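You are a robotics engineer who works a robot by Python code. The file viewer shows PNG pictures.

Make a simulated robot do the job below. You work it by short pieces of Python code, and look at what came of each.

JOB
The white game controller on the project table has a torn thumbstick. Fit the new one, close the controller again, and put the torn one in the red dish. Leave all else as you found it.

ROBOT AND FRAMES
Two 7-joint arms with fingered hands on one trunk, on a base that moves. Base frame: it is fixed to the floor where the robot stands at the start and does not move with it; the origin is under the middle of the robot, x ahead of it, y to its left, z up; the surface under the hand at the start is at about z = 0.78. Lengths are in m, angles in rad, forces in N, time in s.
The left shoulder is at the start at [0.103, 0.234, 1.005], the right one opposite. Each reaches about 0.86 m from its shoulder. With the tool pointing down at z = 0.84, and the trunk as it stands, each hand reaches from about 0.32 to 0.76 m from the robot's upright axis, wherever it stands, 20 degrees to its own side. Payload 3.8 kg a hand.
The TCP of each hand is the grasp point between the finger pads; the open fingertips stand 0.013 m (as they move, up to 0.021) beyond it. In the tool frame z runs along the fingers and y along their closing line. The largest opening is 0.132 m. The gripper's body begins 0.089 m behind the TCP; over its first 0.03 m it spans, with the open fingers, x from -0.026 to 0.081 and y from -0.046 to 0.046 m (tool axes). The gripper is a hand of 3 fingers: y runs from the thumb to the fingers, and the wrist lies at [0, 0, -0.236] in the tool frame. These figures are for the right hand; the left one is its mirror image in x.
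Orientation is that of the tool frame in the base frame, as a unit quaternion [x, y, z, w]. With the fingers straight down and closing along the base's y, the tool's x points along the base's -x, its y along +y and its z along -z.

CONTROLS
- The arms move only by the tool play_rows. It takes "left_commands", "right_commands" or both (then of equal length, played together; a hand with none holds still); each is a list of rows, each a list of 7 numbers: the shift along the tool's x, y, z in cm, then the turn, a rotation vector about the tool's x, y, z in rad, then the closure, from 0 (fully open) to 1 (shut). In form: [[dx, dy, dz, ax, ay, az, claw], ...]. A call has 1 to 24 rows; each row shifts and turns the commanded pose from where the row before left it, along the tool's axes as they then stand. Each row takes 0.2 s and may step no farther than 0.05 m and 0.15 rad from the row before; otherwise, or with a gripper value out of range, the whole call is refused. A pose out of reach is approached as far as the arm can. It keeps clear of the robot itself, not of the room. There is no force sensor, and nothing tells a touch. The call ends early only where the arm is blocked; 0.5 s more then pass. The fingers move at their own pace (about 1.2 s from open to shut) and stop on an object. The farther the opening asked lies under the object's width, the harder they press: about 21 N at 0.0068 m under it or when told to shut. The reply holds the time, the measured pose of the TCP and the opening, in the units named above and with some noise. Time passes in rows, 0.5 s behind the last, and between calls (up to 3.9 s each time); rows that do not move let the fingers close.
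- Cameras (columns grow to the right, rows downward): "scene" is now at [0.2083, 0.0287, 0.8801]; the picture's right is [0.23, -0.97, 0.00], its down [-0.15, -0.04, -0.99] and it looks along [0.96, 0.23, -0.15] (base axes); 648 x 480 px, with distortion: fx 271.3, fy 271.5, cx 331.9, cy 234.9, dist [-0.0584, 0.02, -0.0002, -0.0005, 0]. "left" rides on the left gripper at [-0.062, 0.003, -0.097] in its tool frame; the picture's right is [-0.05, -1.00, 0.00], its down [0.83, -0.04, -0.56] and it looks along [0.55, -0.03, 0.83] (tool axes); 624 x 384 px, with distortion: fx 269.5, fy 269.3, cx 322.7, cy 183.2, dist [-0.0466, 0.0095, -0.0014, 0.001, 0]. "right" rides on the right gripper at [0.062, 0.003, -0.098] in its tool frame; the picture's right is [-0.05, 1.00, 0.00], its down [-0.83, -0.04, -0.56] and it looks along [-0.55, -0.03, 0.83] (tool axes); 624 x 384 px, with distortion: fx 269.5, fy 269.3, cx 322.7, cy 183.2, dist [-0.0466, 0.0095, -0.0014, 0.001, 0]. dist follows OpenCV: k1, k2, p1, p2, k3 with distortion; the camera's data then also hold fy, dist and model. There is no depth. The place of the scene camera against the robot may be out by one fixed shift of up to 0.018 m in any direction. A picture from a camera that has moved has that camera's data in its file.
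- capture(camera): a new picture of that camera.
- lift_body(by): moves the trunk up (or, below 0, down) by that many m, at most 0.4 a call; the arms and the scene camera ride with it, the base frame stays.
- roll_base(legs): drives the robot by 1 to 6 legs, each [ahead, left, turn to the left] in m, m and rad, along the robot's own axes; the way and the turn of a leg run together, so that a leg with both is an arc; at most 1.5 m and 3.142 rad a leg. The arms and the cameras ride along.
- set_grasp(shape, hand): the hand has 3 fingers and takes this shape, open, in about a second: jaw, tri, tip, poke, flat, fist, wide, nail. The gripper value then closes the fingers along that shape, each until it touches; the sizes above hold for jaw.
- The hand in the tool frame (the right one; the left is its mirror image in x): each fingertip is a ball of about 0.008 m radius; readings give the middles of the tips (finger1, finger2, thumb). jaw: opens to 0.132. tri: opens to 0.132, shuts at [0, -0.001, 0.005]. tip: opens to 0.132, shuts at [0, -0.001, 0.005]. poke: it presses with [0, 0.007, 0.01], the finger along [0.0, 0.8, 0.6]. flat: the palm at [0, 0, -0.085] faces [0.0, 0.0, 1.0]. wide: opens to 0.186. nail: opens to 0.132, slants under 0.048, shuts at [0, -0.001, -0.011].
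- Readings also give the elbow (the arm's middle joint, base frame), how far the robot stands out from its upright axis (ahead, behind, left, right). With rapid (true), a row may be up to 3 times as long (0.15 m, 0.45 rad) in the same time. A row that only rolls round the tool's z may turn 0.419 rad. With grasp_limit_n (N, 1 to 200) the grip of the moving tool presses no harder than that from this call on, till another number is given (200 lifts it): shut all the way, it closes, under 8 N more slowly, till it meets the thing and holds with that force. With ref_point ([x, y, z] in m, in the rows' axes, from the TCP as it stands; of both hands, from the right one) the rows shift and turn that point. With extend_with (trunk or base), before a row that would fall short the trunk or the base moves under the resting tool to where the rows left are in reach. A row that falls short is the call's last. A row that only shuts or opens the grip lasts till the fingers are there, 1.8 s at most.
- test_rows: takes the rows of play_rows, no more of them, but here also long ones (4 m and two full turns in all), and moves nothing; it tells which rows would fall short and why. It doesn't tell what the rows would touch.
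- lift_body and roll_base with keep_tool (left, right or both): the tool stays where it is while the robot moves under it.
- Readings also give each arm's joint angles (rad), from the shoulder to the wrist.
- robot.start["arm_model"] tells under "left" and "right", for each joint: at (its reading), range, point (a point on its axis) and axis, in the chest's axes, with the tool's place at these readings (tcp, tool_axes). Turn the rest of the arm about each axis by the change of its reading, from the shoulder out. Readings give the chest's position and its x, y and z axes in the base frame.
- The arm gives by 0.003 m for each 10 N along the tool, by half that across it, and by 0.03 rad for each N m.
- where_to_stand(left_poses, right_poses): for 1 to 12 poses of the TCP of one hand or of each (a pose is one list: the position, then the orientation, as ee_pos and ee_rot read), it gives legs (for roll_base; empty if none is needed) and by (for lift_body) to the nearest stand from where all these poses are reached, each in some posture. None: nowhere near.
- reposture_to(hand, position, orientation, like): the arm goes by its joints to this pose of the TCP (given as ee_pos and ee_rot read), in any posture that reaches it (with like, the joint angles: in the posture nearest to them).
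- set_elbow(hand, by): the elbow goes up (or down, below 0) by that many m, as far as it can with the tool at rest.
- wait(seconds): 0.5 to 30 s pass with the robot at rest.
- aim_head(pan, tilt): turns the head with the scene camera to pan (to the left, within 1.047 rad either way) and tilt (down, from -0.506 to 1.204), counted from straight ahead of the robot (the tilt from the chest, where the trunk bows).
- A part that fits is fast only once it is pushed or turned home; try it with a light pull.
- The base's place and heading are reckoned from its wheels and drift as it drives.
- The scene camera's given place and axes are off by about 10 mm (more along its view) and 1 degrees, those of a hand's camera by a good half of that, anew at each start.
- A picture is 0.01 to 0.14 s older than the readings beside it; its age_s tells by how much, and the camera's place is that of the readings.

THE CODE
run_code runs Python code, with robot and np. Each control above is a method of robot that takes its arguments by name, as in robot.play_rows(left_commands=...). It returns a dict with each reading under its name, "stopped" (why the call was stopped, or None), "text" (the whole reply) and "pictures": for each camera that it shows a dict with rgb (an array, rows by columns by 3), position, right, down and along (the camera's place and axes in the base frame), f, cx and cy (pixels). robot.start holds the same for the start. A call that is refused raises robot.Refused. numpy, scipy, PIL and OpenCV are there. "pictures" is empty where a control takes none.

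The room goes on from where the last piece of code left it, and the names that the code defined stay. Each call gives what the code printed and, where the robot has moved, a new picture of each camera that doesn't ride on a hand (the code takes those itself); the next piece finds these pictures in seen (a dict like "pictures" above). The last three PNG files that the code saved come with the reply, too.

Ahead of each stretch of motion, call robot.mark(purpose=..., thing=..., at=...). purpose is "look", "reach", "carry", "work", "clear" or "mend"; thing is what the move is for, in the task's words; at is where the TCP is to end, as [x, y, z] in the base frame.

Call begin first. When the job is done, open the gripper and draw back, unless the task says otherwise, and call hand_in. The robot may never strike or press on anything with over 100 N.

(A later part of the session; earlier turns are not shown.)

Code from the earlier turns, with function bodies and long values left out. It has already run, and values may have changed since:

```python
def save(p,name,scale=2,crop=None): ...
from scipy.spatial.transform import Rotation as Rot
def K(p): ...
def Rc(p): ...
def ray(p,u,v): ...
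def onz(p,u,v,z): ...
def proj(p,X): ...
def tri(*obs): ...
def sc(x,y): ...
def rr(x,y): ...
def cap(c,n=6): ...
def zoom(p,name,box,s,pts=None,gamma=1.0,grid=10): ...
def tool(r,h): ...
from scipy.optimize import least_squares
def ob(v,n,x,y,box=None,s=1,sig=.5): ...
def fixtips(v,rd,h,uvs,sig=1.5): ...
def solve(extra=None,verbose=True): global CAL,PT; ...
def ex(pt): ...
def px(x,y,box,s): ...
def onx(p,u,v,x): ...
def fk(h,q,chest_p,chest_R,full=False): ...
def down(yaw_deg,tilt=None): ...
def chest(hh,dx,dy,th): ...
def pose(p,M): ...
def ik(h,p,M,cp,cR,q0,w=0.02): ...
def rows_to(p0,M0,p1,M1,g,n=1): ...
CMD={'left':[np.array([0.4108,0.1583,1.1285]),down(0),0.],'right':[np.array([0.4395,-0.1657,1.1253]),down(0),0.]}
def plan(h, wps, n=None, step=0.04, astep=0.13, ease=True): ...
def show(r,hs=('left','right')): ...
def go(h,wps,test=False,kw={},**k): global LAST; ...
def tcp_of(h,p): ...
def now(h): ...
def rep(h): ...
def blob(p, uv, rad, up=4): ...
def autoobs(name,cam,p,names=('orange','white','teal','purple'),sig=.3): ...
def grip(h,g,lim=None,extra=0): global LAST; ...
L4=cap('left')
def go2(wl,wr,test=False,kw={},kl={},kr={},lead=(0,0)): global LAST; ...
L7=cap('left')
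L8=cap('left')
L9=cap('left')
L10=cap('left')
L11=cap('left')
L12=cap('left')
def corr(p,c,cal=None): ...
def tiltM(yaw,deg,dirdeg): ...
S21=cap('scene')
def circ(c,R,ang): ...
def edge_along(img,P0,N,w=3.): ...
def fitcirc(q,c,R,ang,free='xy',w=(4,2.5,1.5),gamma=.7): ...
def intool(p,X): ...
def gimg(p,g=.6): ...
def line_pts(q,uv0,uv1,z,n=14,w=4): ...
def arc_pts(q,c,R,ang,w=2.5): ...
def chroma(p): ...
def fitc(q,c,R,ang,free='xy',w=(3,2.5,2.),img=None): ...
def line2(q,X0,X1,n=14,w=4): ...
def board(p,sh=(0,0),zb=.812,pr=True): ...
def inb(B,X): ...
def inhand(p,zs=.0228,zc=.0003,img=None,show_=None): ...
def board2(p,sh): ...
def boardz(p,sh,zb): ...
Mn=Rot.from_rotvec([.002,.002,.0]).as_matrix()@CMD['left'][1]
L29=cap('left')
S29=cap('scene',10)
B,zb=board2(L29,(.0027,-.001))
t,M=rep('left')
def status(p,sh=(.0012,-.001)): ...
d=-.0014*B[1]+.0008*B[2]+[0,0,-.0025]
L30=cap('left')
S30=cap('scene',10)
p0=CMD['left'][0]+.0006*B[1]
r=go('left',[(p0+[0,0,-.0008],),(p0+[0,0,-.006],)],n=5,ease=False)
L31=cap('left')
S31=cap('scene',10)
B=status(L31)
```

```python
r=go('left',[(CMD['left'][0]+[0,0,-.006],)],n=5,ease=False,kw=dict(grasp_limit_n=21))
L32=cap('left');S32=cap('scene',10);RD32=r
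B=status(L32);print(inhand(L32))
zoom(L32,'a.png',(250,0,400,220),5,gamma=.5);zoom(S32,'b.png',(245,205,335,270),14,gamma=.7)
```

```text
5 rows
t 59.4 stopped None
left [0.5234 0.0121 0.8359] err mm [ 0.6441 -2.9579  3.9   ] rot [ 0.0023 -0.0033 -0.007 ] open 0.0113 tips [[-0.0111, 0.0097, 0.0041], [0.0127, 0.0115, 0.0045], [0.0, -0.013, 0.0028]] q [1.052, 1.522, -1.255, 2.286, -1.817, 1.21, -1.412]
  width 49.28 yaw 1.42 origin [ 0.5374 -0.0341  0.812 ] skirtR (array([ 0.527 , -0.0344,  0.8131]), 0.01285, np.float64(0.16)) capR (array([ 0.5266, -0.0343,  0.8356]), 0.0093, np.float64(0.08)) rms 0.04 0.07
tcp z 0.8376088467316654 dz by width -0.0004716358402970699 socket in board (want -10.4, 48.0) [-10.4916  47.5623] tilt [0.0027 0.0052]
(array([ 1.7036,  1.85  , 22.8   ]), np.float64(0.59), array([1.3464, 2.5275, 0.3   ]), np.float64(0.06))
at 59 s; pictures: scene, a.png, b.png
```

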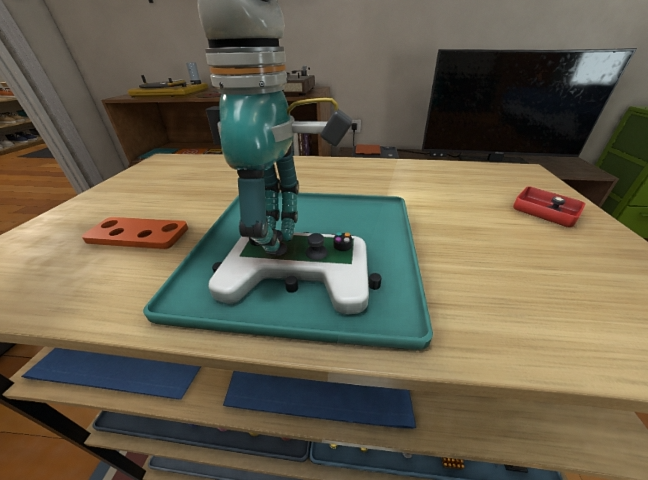

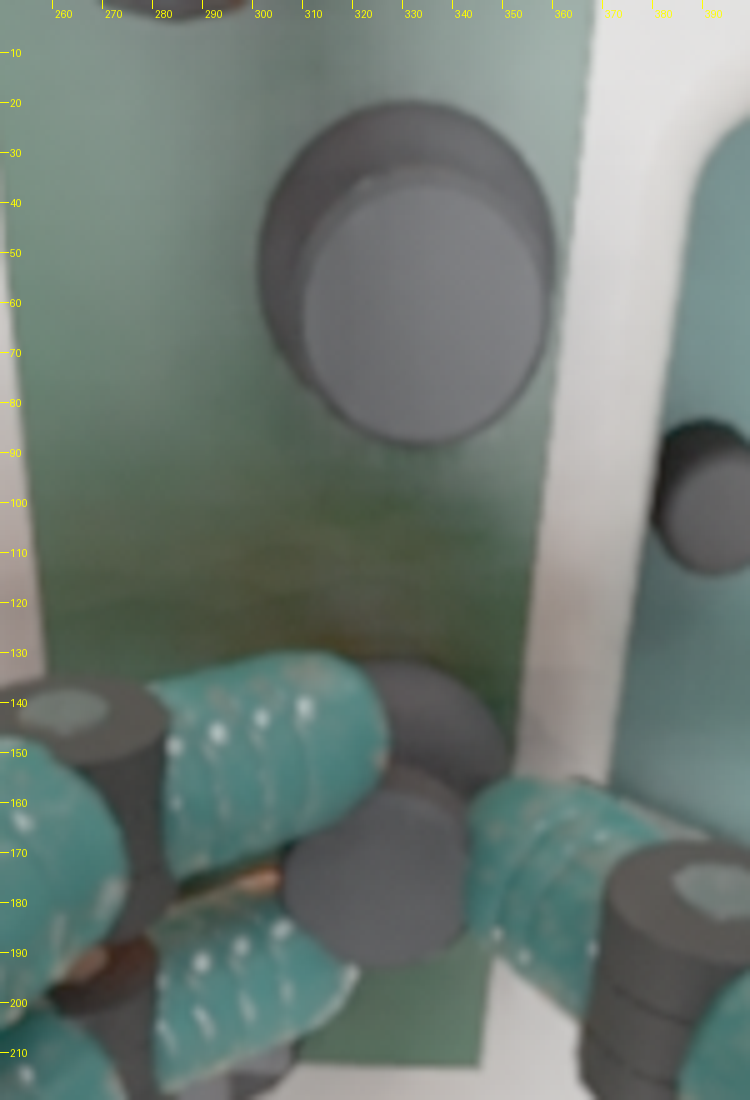

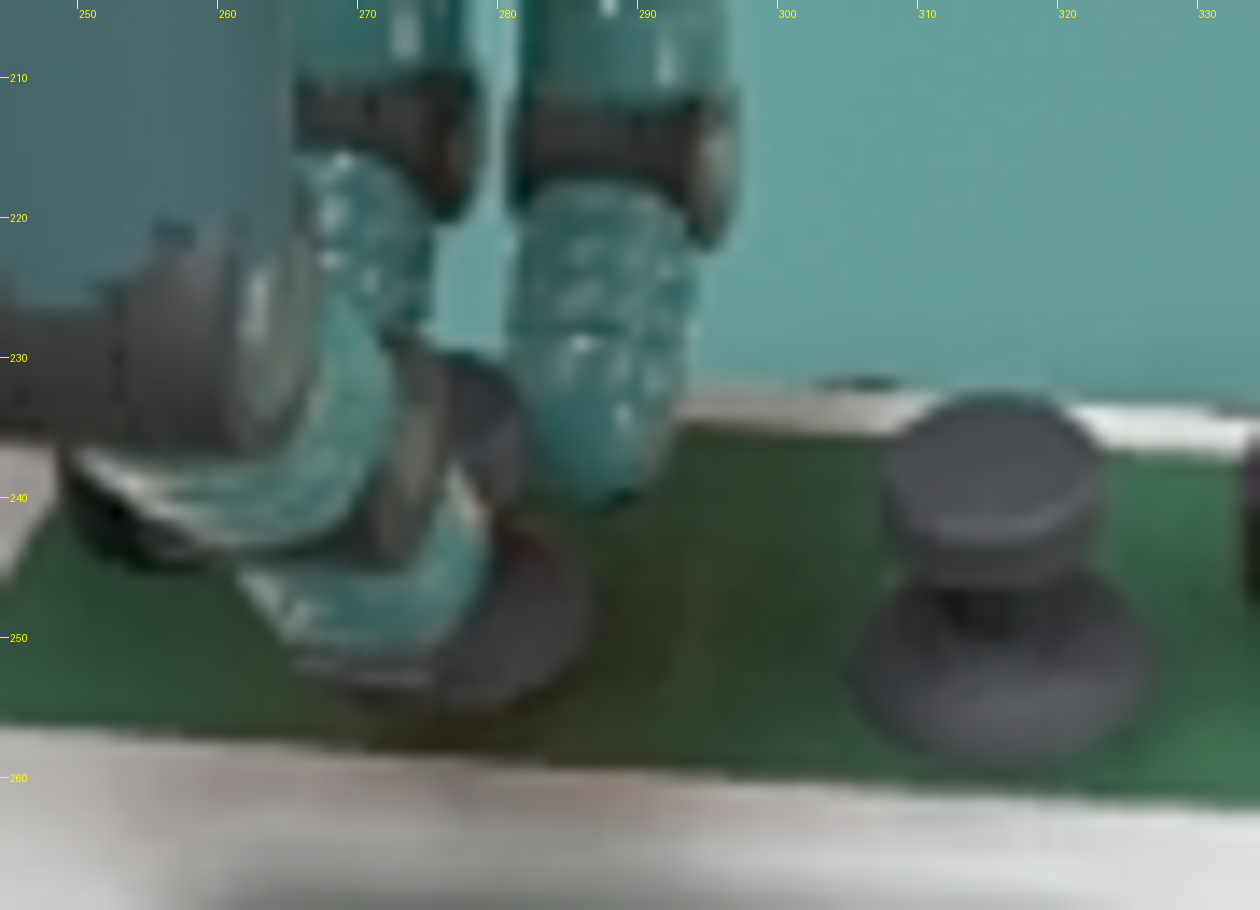

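```python
r=go('left',[(CMD['left'][0]+[0,0,-.004],)],n=4,ease=False)
L33=cap('left');S33=cap('scene',10);RD33=r
B=status(L33);print(inhand(L33))
zoom(L33,'a.png',(250,0,400,220),5,gamma=.5);zoom(S33,'b.png',(245,205,335,270),14,gamma=.7)
```

```text
4 rows
t 60.3 stopped None
left [0.5235 0.0122 0.8346] err mm [ 0.7441 -2.8579  6.6   ] rot [ 0.0023 -0.0033 -0.007 ] open 0.0115 tips [[-0.0111, 0.0097, 0.0041], [0.0127, 0.0115, 0.0045], [0.0, -0.013, 0.0028]] q [1.049, 1.52, -1.255, 2.285, -1.822, 1.208, -1.412]
  width 49.16 yaw 1.43 origin [ 0.5378 -0.0355  0.812 ] skirtR (array([ 0.5274, -0.0359,  0.8131]), 0.01285, np.float64(0.14)) capR (array([ 0.527 , -0.0357,  0.8356]), 0.0093, np.float64(0.21)) rms 0.02 0.06
tcp z 0.8355701317195445 dz by width -0.00015983040779187117 socket in board (want -10.4, 48.0) [-10.4498  47.7948] tilt [0.0021 0.0029]
(array([ 1.5565,  1.9059, 22.8   ]), np.float64(0.19), array([1.4984, 2.3388, 0.3   ]), np.float64(0.09))
at 60 s; pictures: scene, a.png, b.png
```

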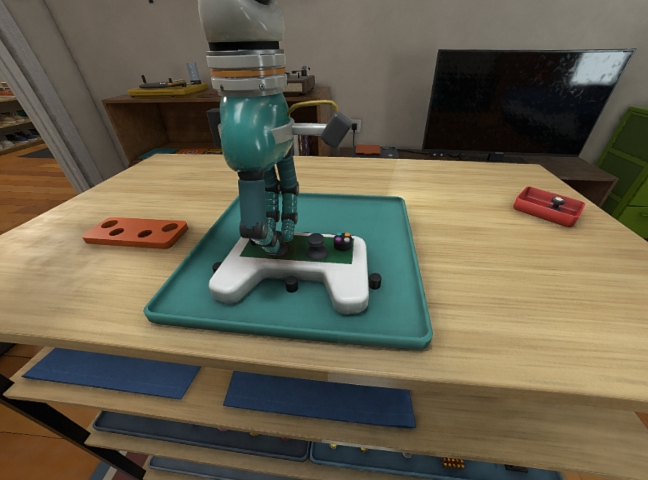

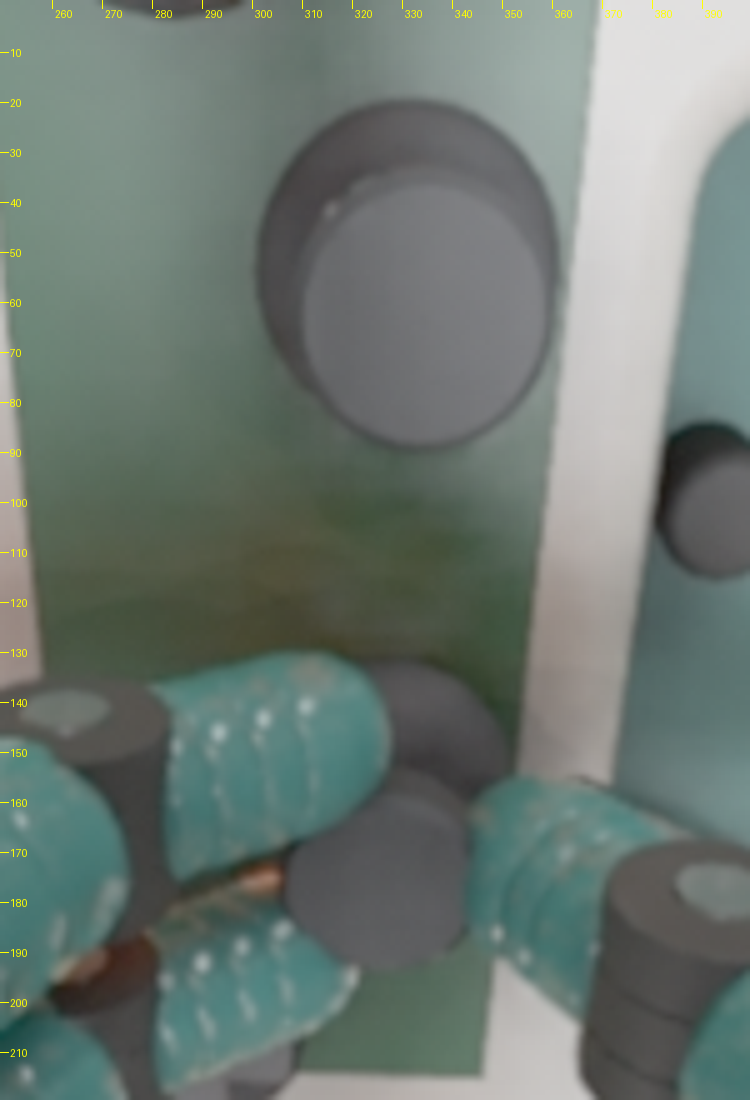

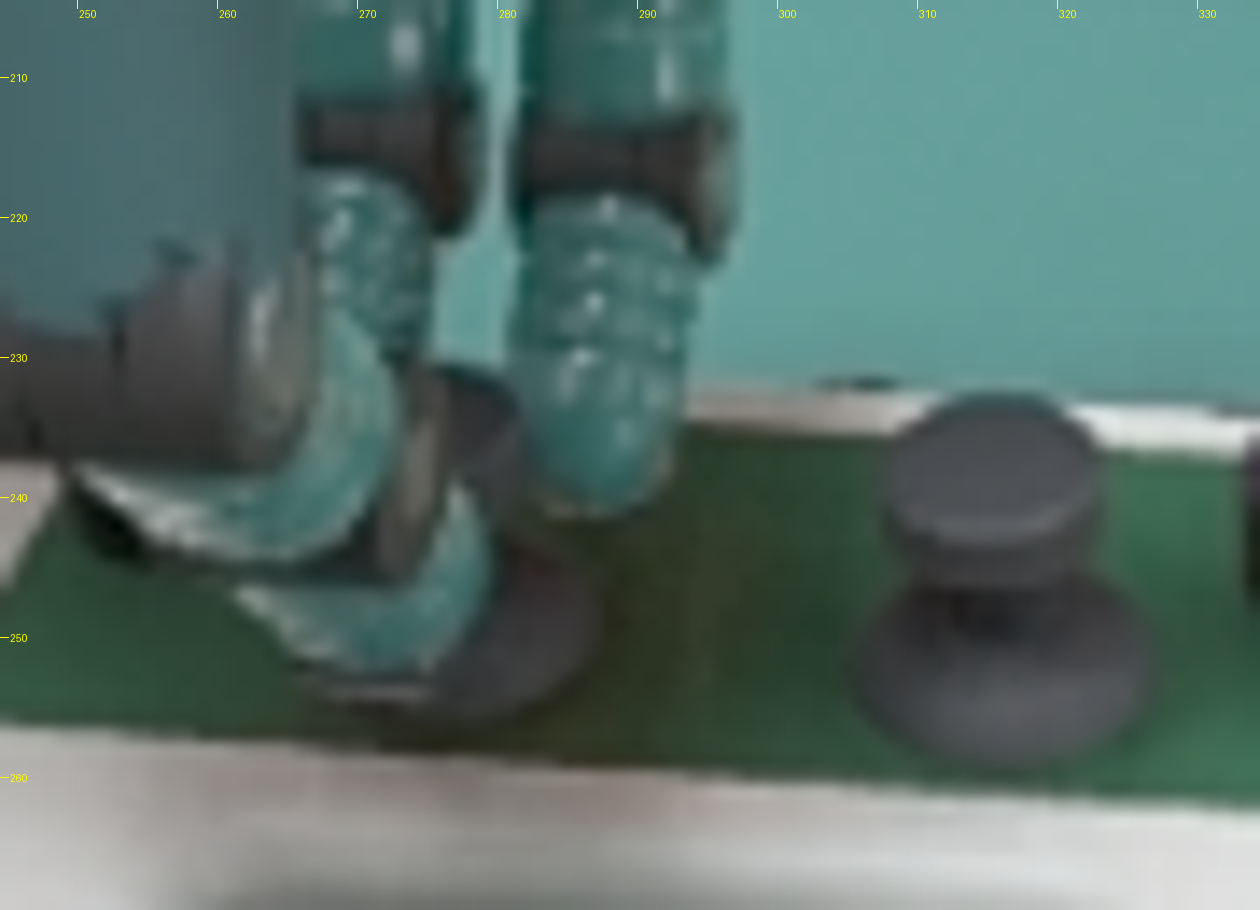

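```python
r=go('left',[(CMD['left'][0]+[0,0,.008],)],n=3,ease=False)
L34=cap('left');S34=cap('scene',10);RD34=r
B=status(L34);print(inhand(L34))
zoom(L34,'a.png',(250,0,400,220),5,gamma=.5);zoom(S34,'b.png',(195,205,395,325),7,gamma=.7);zoom(S33,'c.png',(195,205,395,325),7,gamma=.7)
```

```text
3 rows
t 61.2 stopped None
left [0.5227 0.0131 0.8381] err mm [-0.0559 -1.9579  2.1   ] rot [ 0.0023 -0.0033 -0.007 ] open 0.0113 tips [[-0.0111, 0.0097, 0.0041], [0.0127, 0.0115, 0.0045], [0.0, -0.013, 0.0028]] q [1.052, 1.527, -1.25, 2.292, -1.813, 1.213, -1.41]
  width 49.48 yaw 1.49 origin [ 0.5356 -0.0354  0.812 ] skirtR (array([ 0.5252, -0.0357,  0.8131]), 0.01285, np.float64(0.18)) capR (array([ 0.5247, -0.0357,  0.8356]), 0.0093, np.float64(0.17)) rms 0.04 0.07
tcp z 0.8376741738406581 dz by width -0.0009982477741124637 socket in board (want -10.4, 48.0) [-10.6944  47.692 ] tilt [0.0014 0.0029]
(array([ 1.1982,  2.2288, 22.8   ]), np.float64(0.19), array([0.8576, 2.4597, 0.3   ]), np.float64(0.06))
at 61 s; pictures: scene, a.png, b.png, c.png
```

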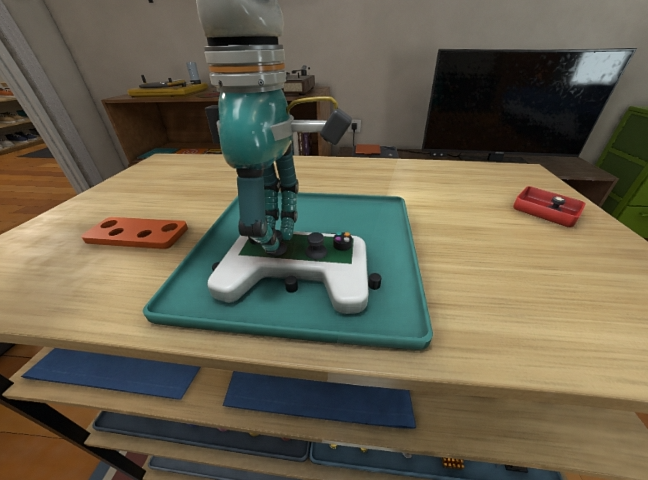

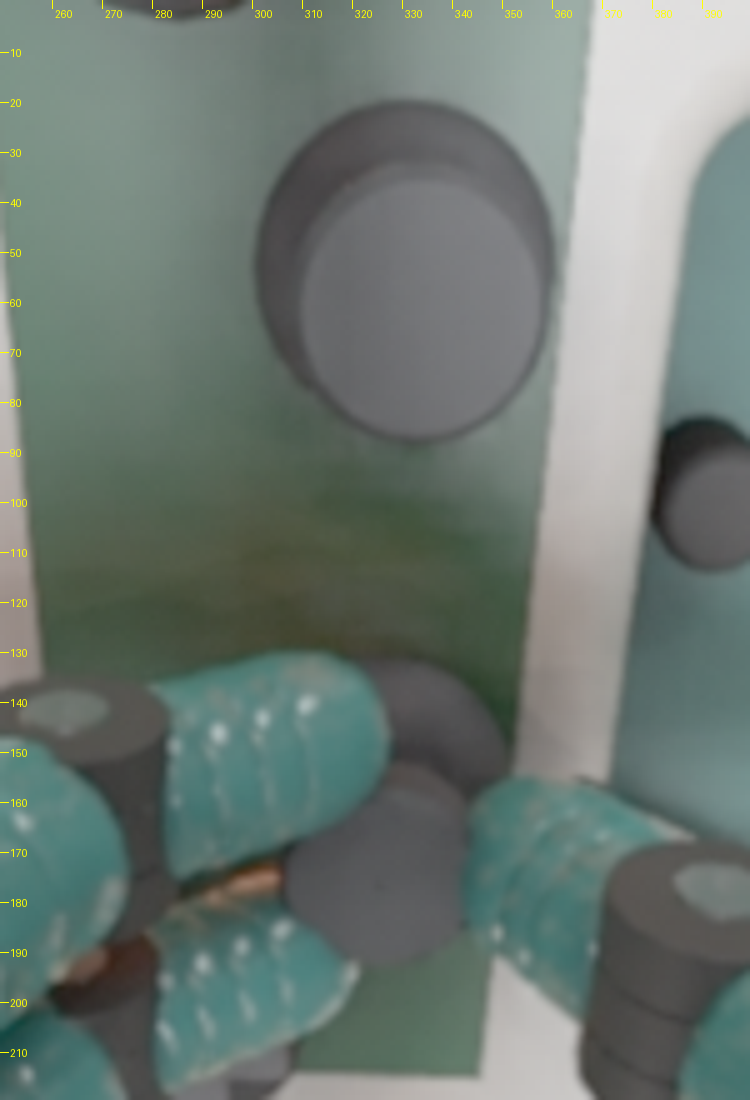

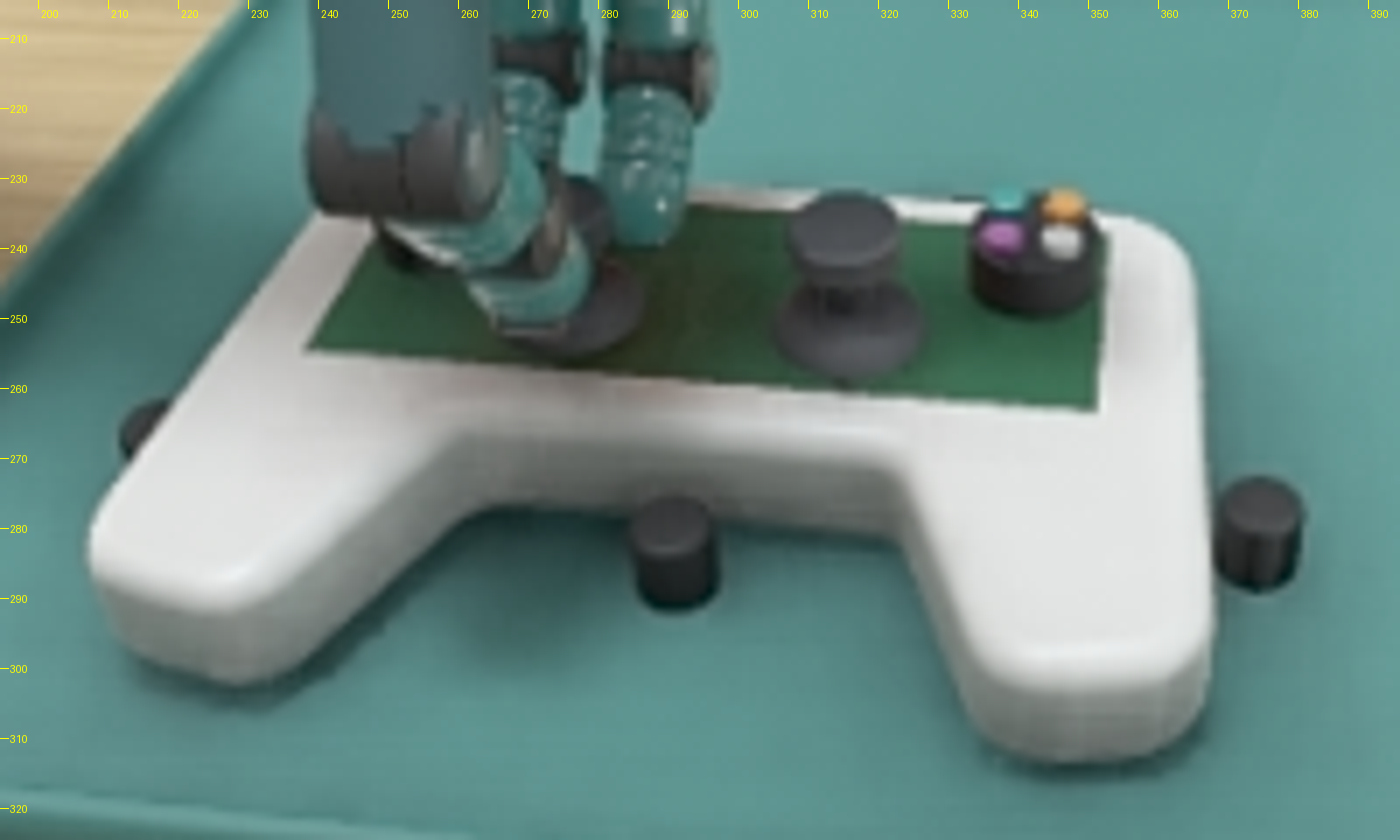

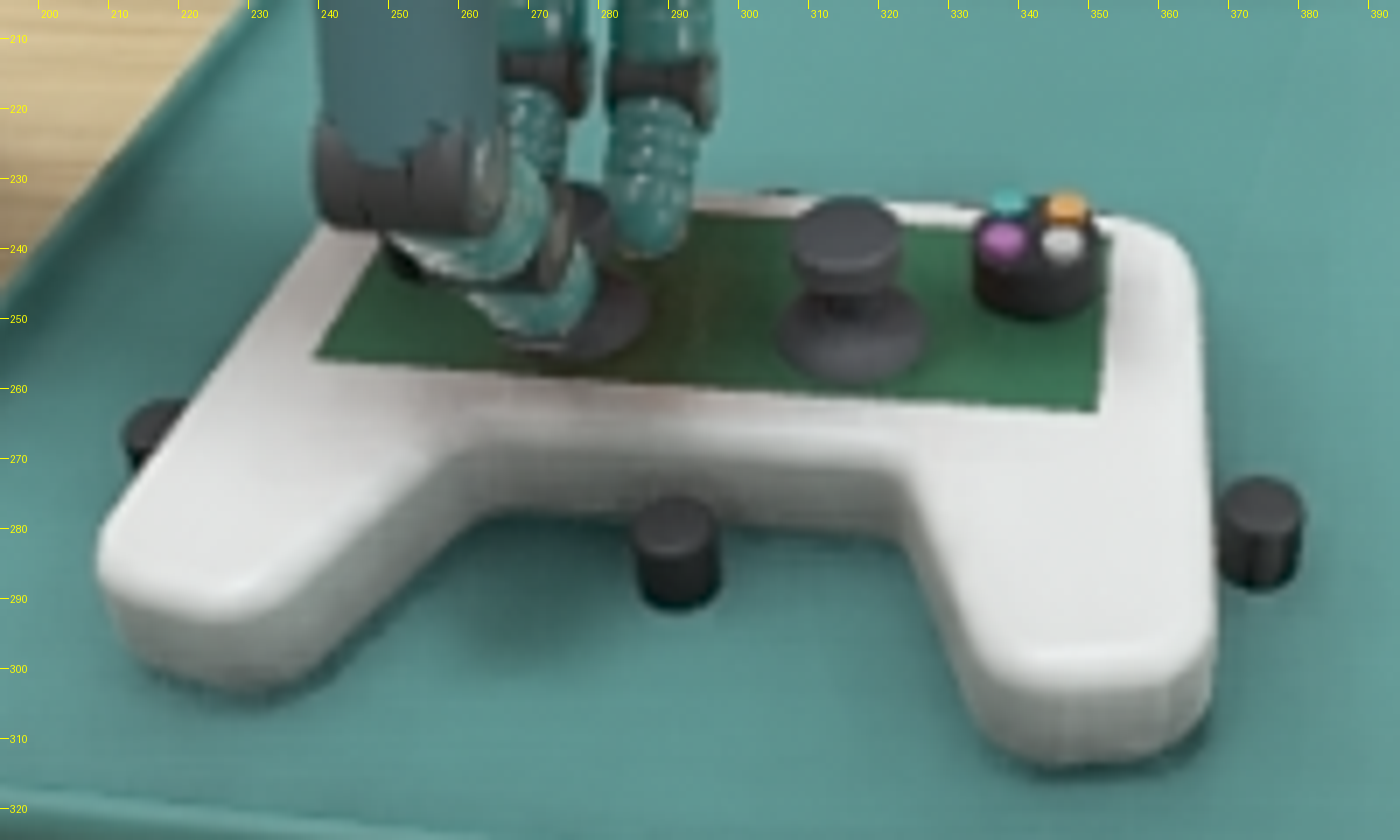

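```python
robot.mark(purpose="clear",thing="new thumbstick",at=[.523,.012,.87])
rows,end=plan('left',[(CMD['left'][0]+[0,0,-.004],)],n=2)
rows+=[[0,0,0,0,0,0,.78],[0,0,0,0,0,0,.78]]
r=robot.play_rows(left_commands=rows);CMD['left']=end;CMD['left'][2]=.78;show(r,['left'])
L35=cap('left');RD35=r
B=status(L35);q=corr(L35,'left')
s_=fitc(q,[.5255,.0122,.8131],.01285,np.arange(-150,0,4));c_=fitc(q,[.5255,.012,.8356],.0093,np.arange(70,160,3));print('new',s_,inb(B,s_[0]),c_,inb(B,c_[0]))
zoom(L35,'a.png',(250,0,400,220),5,gamma=.5)
```

```text
t 62.9 stopped None
left [0.5232 0.0113 0.8346] err mm [ 0.4441 -3.7579  2.6   ] rot [ 0.0008 -0.002  -0.007 ] open 0.0278 tips [[-0.0122, 0.0223, 0.006], [0.0128, 0.023, 0.0065], [-0.0004, -0.0222, 0.0037]] q [1.047, 1.52, -1.253, 2.286, -1.822, 1.208, -1.41]
  width 48.80 yaw 1.46 origin [ 0.538  -0.0355  0.812 ] skirtR (array([ 0.5277, -0.0357,  0.8131]), 0.01285, np.float64(0.14)) capR (array([ 0.5275, -0.0358,  0.8356]), 0.0093, np.float64(0.17)) rms 0.02 0.04
tcp z 0.8337253599410743 dz by width 0.0007702614763903261 socket in board (want -10.4, 48.0) [-10.4666  47.9823] tilt [-0.0007  0.002 ]
new (array([0.5265, 0.0122, 0.8131]), 0.01285, np.float64(0.57)) [-10.2482  47.9641] (array([0.5268, 0.0117, 0.8356]), 0.0093, np.float64(0.07)) [-9.9489 47.4493]
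at 63 s; pictures: scene, a.png
```

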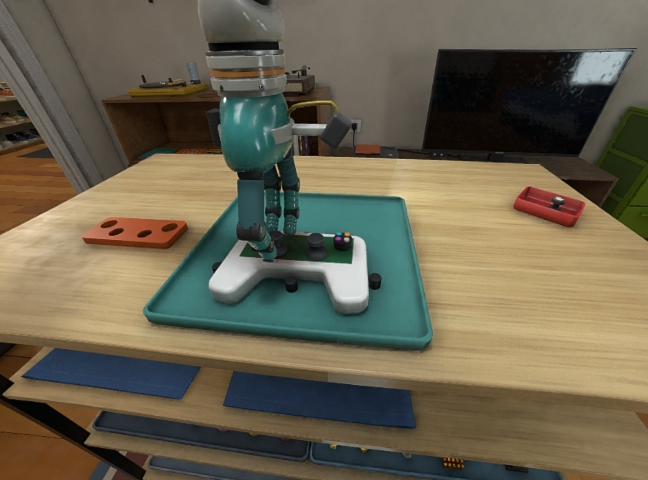

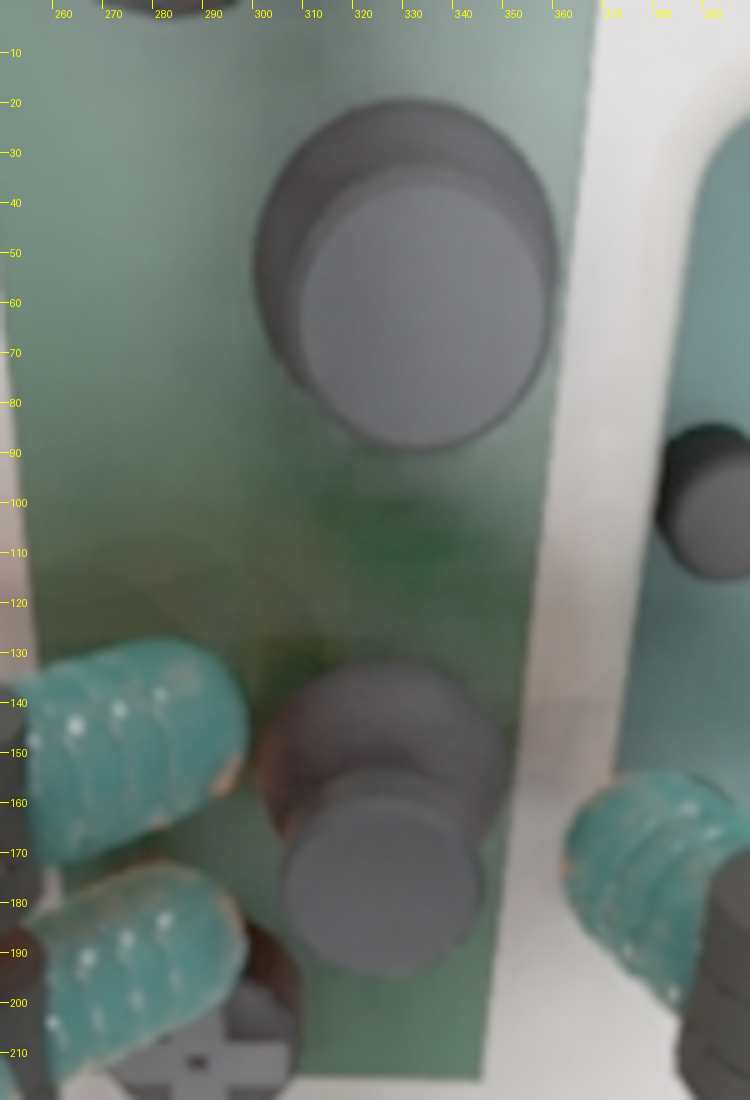

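```python
s=corr(S21,'scene');print([onz(s,u/2-.25,v/2-.25,.7925) for u,v in[(218,446.5),(232,463),(288.5,467),(339,454.5)]])
robot.mark(purpose="reach",thing="faceplate of the white game controller",at=[.576,.257,.794])
p0=CMD['left'][0]
W=[(p0+[0,.002,.035],None,.76),([.565,.20,.862],None,.45),([.576,.260,.820],down(-88.3),.40)]
go('left',W,test=True)
r=go('left',W);rep('left')
L36=cap('left');S36=cap('scene',10);RD36=r
save(L36,'a.png');zoom(S36,'b.png',(225,210,375,285),9,gamma=.7)
```

```text
[array([0.5822, 0.3054, 0.7925]), array([0.5631, 0.2754, 0.7925]), array([0.564 , 0.2274, 0.7925]), array([0.584 , 0.1993, 0.7925])]
9 every row is in reach
left fingertips at the last pose, as now bent (base frame): [[0.601, 0.246, 0.817], [0.602, 0.27, 0.817], [0.556, 0.257, 0.819]]
9 rows
t 65.2 stopped None
left [0.5791 0.2562 0.8207] err mm [ 3.1 -3.8  0.7] rot [ 0.0028  0.     -0.007 ] open 0.0782 tips [[-0.0122, 0.0474, 0.0055], [0.0118, 0.047, 0.005], [0.0, -0.048, 0.0036]] q [0.84, 2.056, -1.536, 2.066, -1.482, 0.658, -2.293]
left true tcp [0.5767 0.2559 0.8223] minus cmd mm [ 0.6827 -4.1117  2.3453] rot [ 0.0039  0.0007 -0.0061]
at 65 s; pictures: scene, a.png, b.png
```

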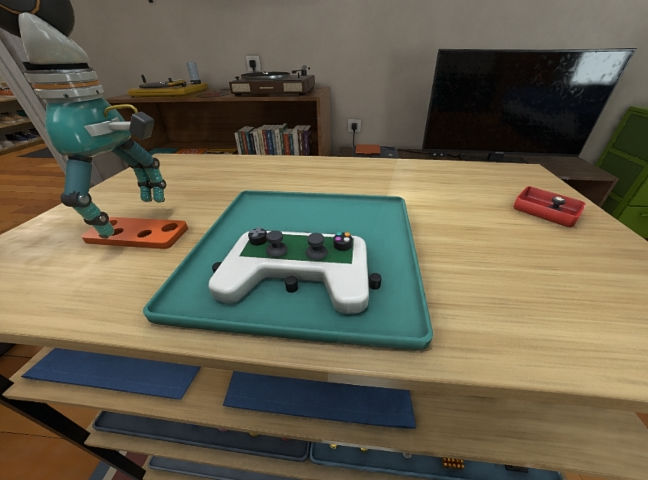

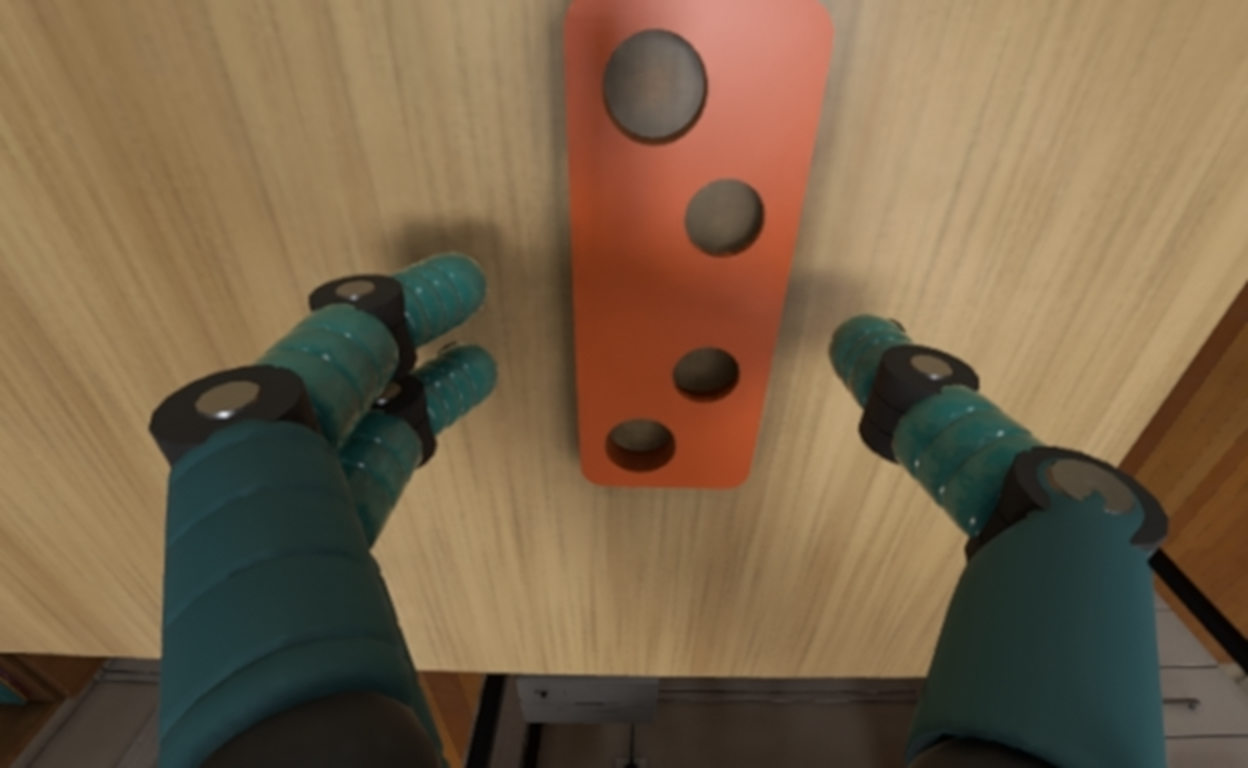

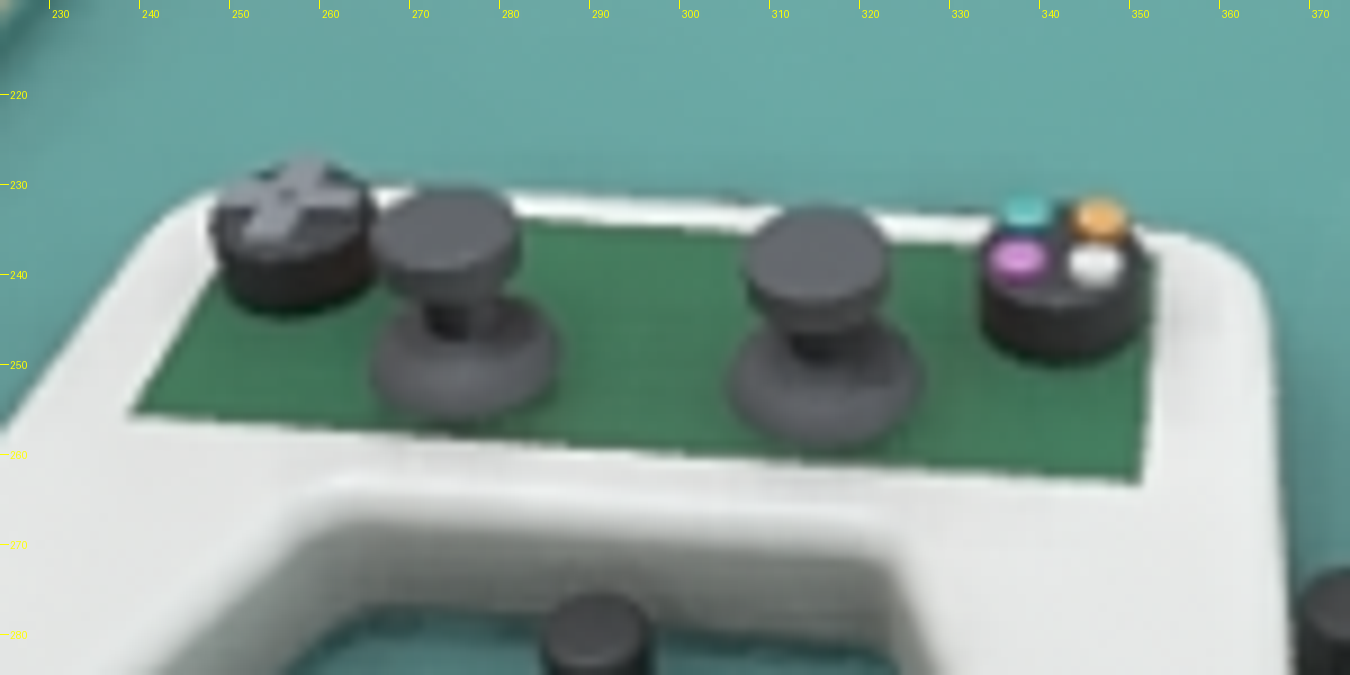

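```python
def toolcam(p):
    # camera in a frame fixed to the tool: X=tool y, Y=tool x, Z=-tool z
    q=corr(p,'left');t,M=tcp_of('left',p);A=np.array([[0,1,0],[1,0,0],[0,0,-1.]])@M.T
    qq=dict(q);qq['position']=A@(q['position']-t);qq['right'],qq['down'],qq['along']=(A@Rc(q)).T;return qq
PM=dict(w=.0287,l=.072,h=[(.0105,-.0525,.012),(-.0105,-.024,.010),(-.0105,.024,.010),(.0105,.0525,.012)])
def plate_pts(PM,full=False):
    P=[];T=[]
    for y in np.r_[np.arange(-.064,-.022,.003),np.arange(.026,.062,.004)]:
        P+=[[PM['w'],y,0],[-PM['w'],y,0]];T+=[[0,1,0]]*2
    for x in np.arange(-.018,.019,.003): P+=[[x,PM['l'],0]];T+=[[1,0,0]]
    for i,(x,y,R) in enumerate(PM['h']):
        for a in np.radians(np.arange(0,360,12)):
            P+=[[x+R*np.cos(a),y+R*np.sin(a),0]];T+=[[-np.sin(a),np.cos(a),0]]
    return np.array(P),np.array(T,float)
def xf(x,P): return P@Rot.from_rotvec(x[3:6]).as_matrix().T+x[:3]
def redimg(p):
    a=np.asarray(p['rgb'],float);f=a[...,0]-a[...,1];return np.dstack([f,f,f])
def fitplate(q,x0,tiltsig=.02,zsig=1.,ws=(6,4,2.5,2),model=False,holes=True):
    global PM
    x=np.array(x0,float);img=redimg(q)
    def mk(y): return dict(w=y[0],l=y[1],h=[(y[2],-y[3],y[4]),(y[5],-y[6],y[7]),(y[5],y[6],y[7]),(y[2],y[3],y[4])])
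    y=np.array([PM['w'],PM['l'],PM['h'][3][0],PM['h'][3][1],PM['h'][3][2],PM['h'][2][0],PM['h'][2][1],PM['h'][2][2]])
    for w in ws:
        P,T=plate_pts(mk(y));U=proj(q,xf(x,P));D=proj(q,xf(x,P+1e-4*T))-U;N=np.c_[D[:,1],-D[:,0]];N/=np.linalg.norm(N,axis=1)[:,None]
        E,g=edge_along(img,U,N,w);ok=(U[:,1]>3)&(g>.25*np.median(g))
        def f(v):
            yy=v[6:] if model else y
            return np.r_[(((proj(q,xf(v,plate_pts(mk(yy))[0]))-E)*N).sum(1))[ok],(v[3:5]-x0[3:5])/tiltsig*.3,(v[2]-x0[2])/zsig*.3]
        s_=least_squares(f,np.r_[x,y] if model else x,x_scale=.001,loss='cauchy',f_scale=.4);x=s_.x[:6]
        if model:y=s_.x[6:]
    if model: PM=mk(y)
    return x,np.median(abs(s_.fun))
x10,e=fitplate(toolcam(L10),np.array([-.001,0,-.0004,0,0,0]),tiltsig=.002,zsig=1e-6,model=True);print(PM,x10*1000,e)
for nm,p in(('L4',L4),('L7',L7),('L8',L8),('L9',L9),('L10',L10),('L11',L11),('L12',L12)):
    x,e=fitplate(toolcam(p),x10);print(nm,x*1000,round(e,2))
x36,e=fitplate(toolcam(L36),np.array([-.0085,0,-.03,0,0,0]),tiltsig=.001,ws=(10,6,4,2.5,2));print('L36',x36*1000,e)
zoom(L36,'a.png',(260,0,440,260),5,pts=proj(toolcam(L36),xf(x36,plate_pts(PM)[0])))
zoom(L10,'b.png',(240,0,440,290),4,pts=proj(toolcam(L10),xf(x10,plate_pts(PM)[0])))
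```

```text
{'w': np.float64(0.02878449595984495), 'l': np.float64(0.07131882649974493), 'h': [(np.float64(0.008990894134352998), np.float64(-0.052448195122349835), np.float64(0.011655092632814895)), (np.float64(-0.00979225946370613), np.float64(-0.023863313443616106), np.float64(0.009933125530048395)), (np.float64(-0.00979225946370613), np.float64(0.023863313443616106), np.float64(0.009933125530048395)), (np.float64(0.008990894134352998), np.float64(0.052448195122349835), np.float64(0.011655092632814895))]} [-0.4124 -0.0108 -0.4     5.4289  0.4286 -0.5149] 0.08641081034769653
L4 [-0.6315  0.0688  0.0754 -0.6676 -0.0088 -0.3254] 0.23
L7 [-0.3246  0.0668 -0.237  -1.6901  0.581  -0.7099] 0.22
L8 [ 0.5624 -0.041  -0.6284 11.917   8.0675  4.7116] 0.16
L9 [ 0.3432 -0.0051 -0.3275 -5.438   1.8421  0.3222] 0.16
L10 [-0.4092 -0.01   -0.4085  5.6398  1.2326 -0.5129] 0.09
L11 [-0.7939 -0.002  -0.2409 -0.4713 -2.6524 -1.7505] 0.09
L12 [-1.604  -0.2474 -1.7446 -2.9611  0.7662 -1.0193] 0.08
L36 [ -5.2      2.769  -29.5808   0.1123  -0.2142   1.2186] 0.09414942132743248
at 65 s; pictures: a.png, b.png
```

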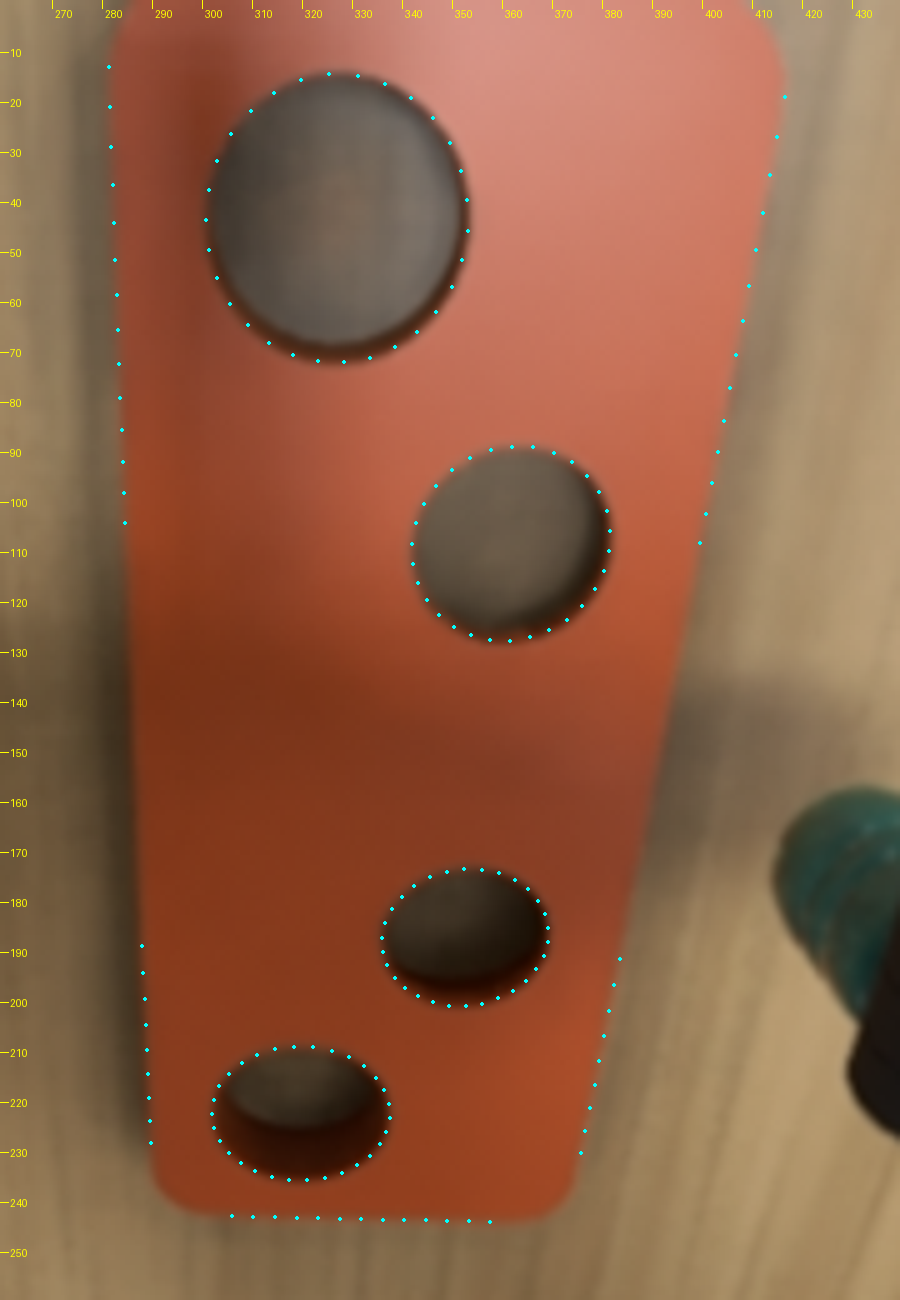

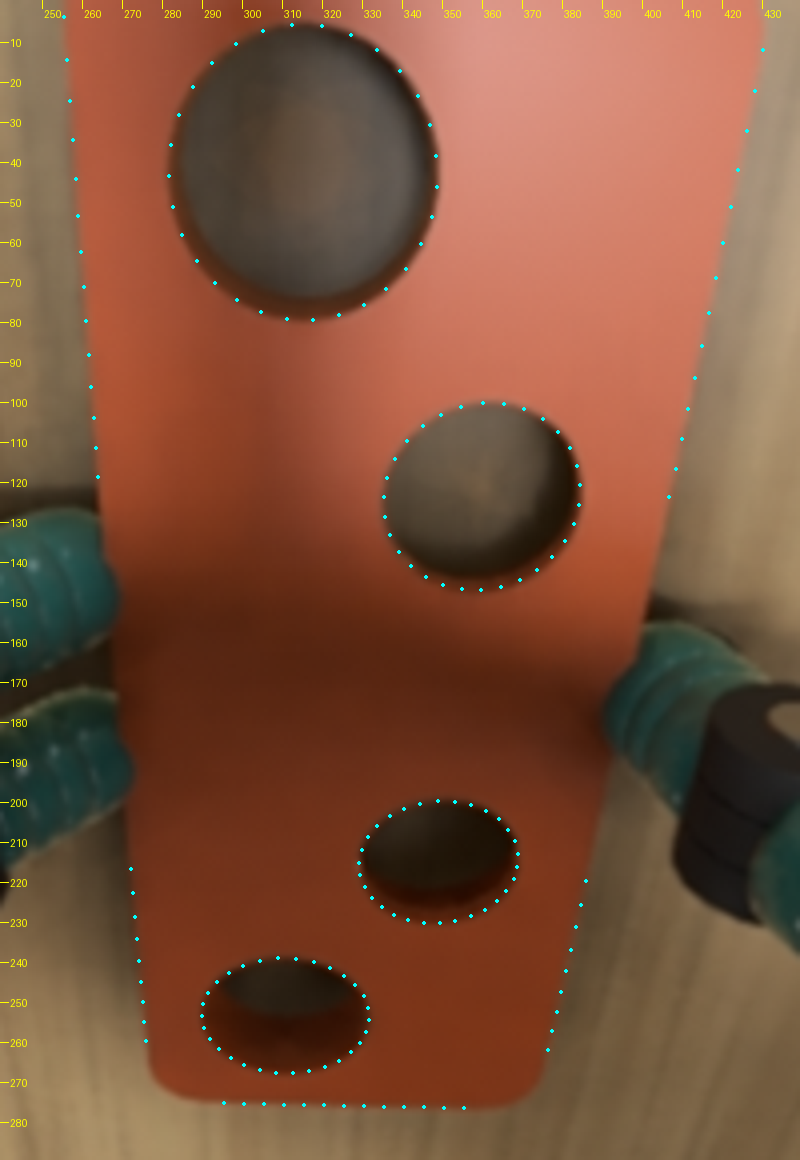

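```python
def tmove(v):  # shift given in the tool-fixed frame (X=tool y, Y=tool x, Z up)
    M=CMD['left'][1];return M[:,1]*v[0]+M[:,0]*v[1]-M[:,2]*v[2]
d=tmove(x36[:3]-[-.0005,0,-.0016])
r=go('left',[(CMD['left'][0]+d*[1,1,.5],None,.44),(CMD['left'][0]+d,None,.46)],n=4);rep('left')
L37=cap('left');RD37=r
x37,e=fitplate(toolcam(L37),np.array([-.0005,0,-.002,0,0,0]),tiltsig=.001,ws=(8,6,4,2.5,2));print('L37',x37*1000,e)
save(L37,'a.png')
```

```text
4 rows
t 66.4 stopped None
left [0.5747 0.2589 0.795 ] err mm [ 3.4801 -3.7283  2.9808] rot [ 0.0028  0.     -0.007 ] open 0.0701 tips [[-0.0111, 0.0434, 0.0048], [0.0124, 0.0424, 0.0048], [-0.0005, -0.0448, 0.0044]] q [0.799, 1.993, -1.56, 2.037, -1.55, 0.599, -2.241]
left true tcp [0.5742 0.258  0.7949] minus cmd mm [ 2.9382 -4.6211  2.8483] rot [ 0.0011  0.0011 -0.0048]
L37 [-1.1341 -0.5041 -2.0825 -3.5718 -0.1841  0.8143] 0.0803175233027215
at 66 s; pictures: scene, a.png
```

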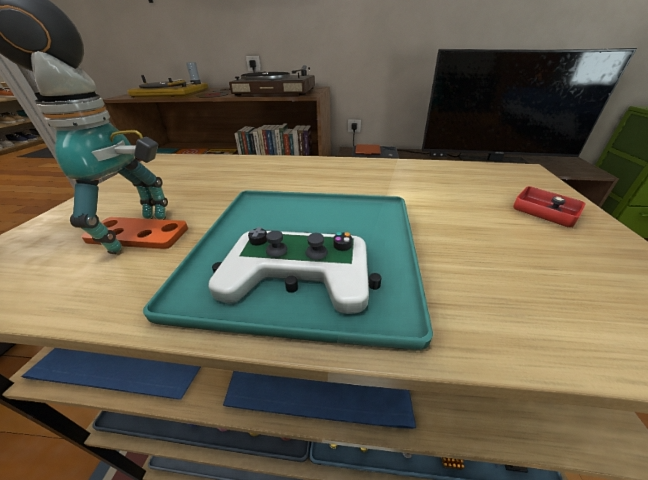

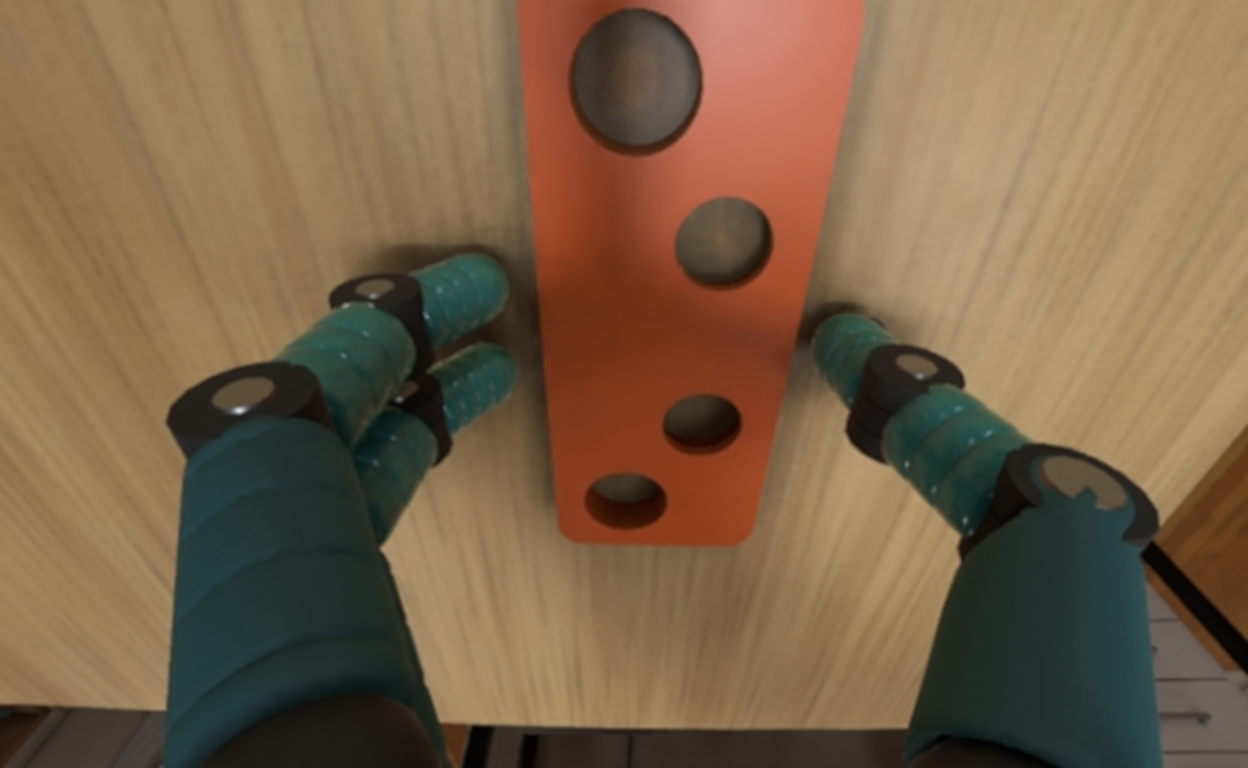

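```python
rows,end=plan('left',[(CMD['left'][0]+tmove([-.0005,-.0003,-.0010]),)],n=1)
rows+=[[0,0,0,0,0,0,1.],[0,0,0,0,0,0,1.]]
r=robot.play_rows(left_commands=rows,grasp_limit_n=14);CMD['left']=end;CMD['left'][2]=1.;show(r,['left'])
L38=cap('left');RD38=r
x38,e=fitplate(toolcam(L38),np.array([-.0005,0,-.001,0,0,0]));print('L38',x38*1000,e)
save(L38,'a.png')
```

```text
t 67.9 stopped None
left [0.5749 0.2591 0.7952] err mm [ 4.1709 -3.2136  4.1808] rot [ 0.0028  0.     -0.007 ] open 0.0532 tips [[-0.0115, 0.0355, 0.0057], [0.0118, 0.0351, 0.0051], [-0.0003, -0.0349, 0.0044]] q [0.799, 1.995, -1.56, 2.037, -1.55, 0.599, -2.241]
L38 [ 0.3659 -0.6913 -1.9142 -3.1702  4.2437 -5.0607] 0.08259359461884952
at 68 s; pictures: scene, a.png
```

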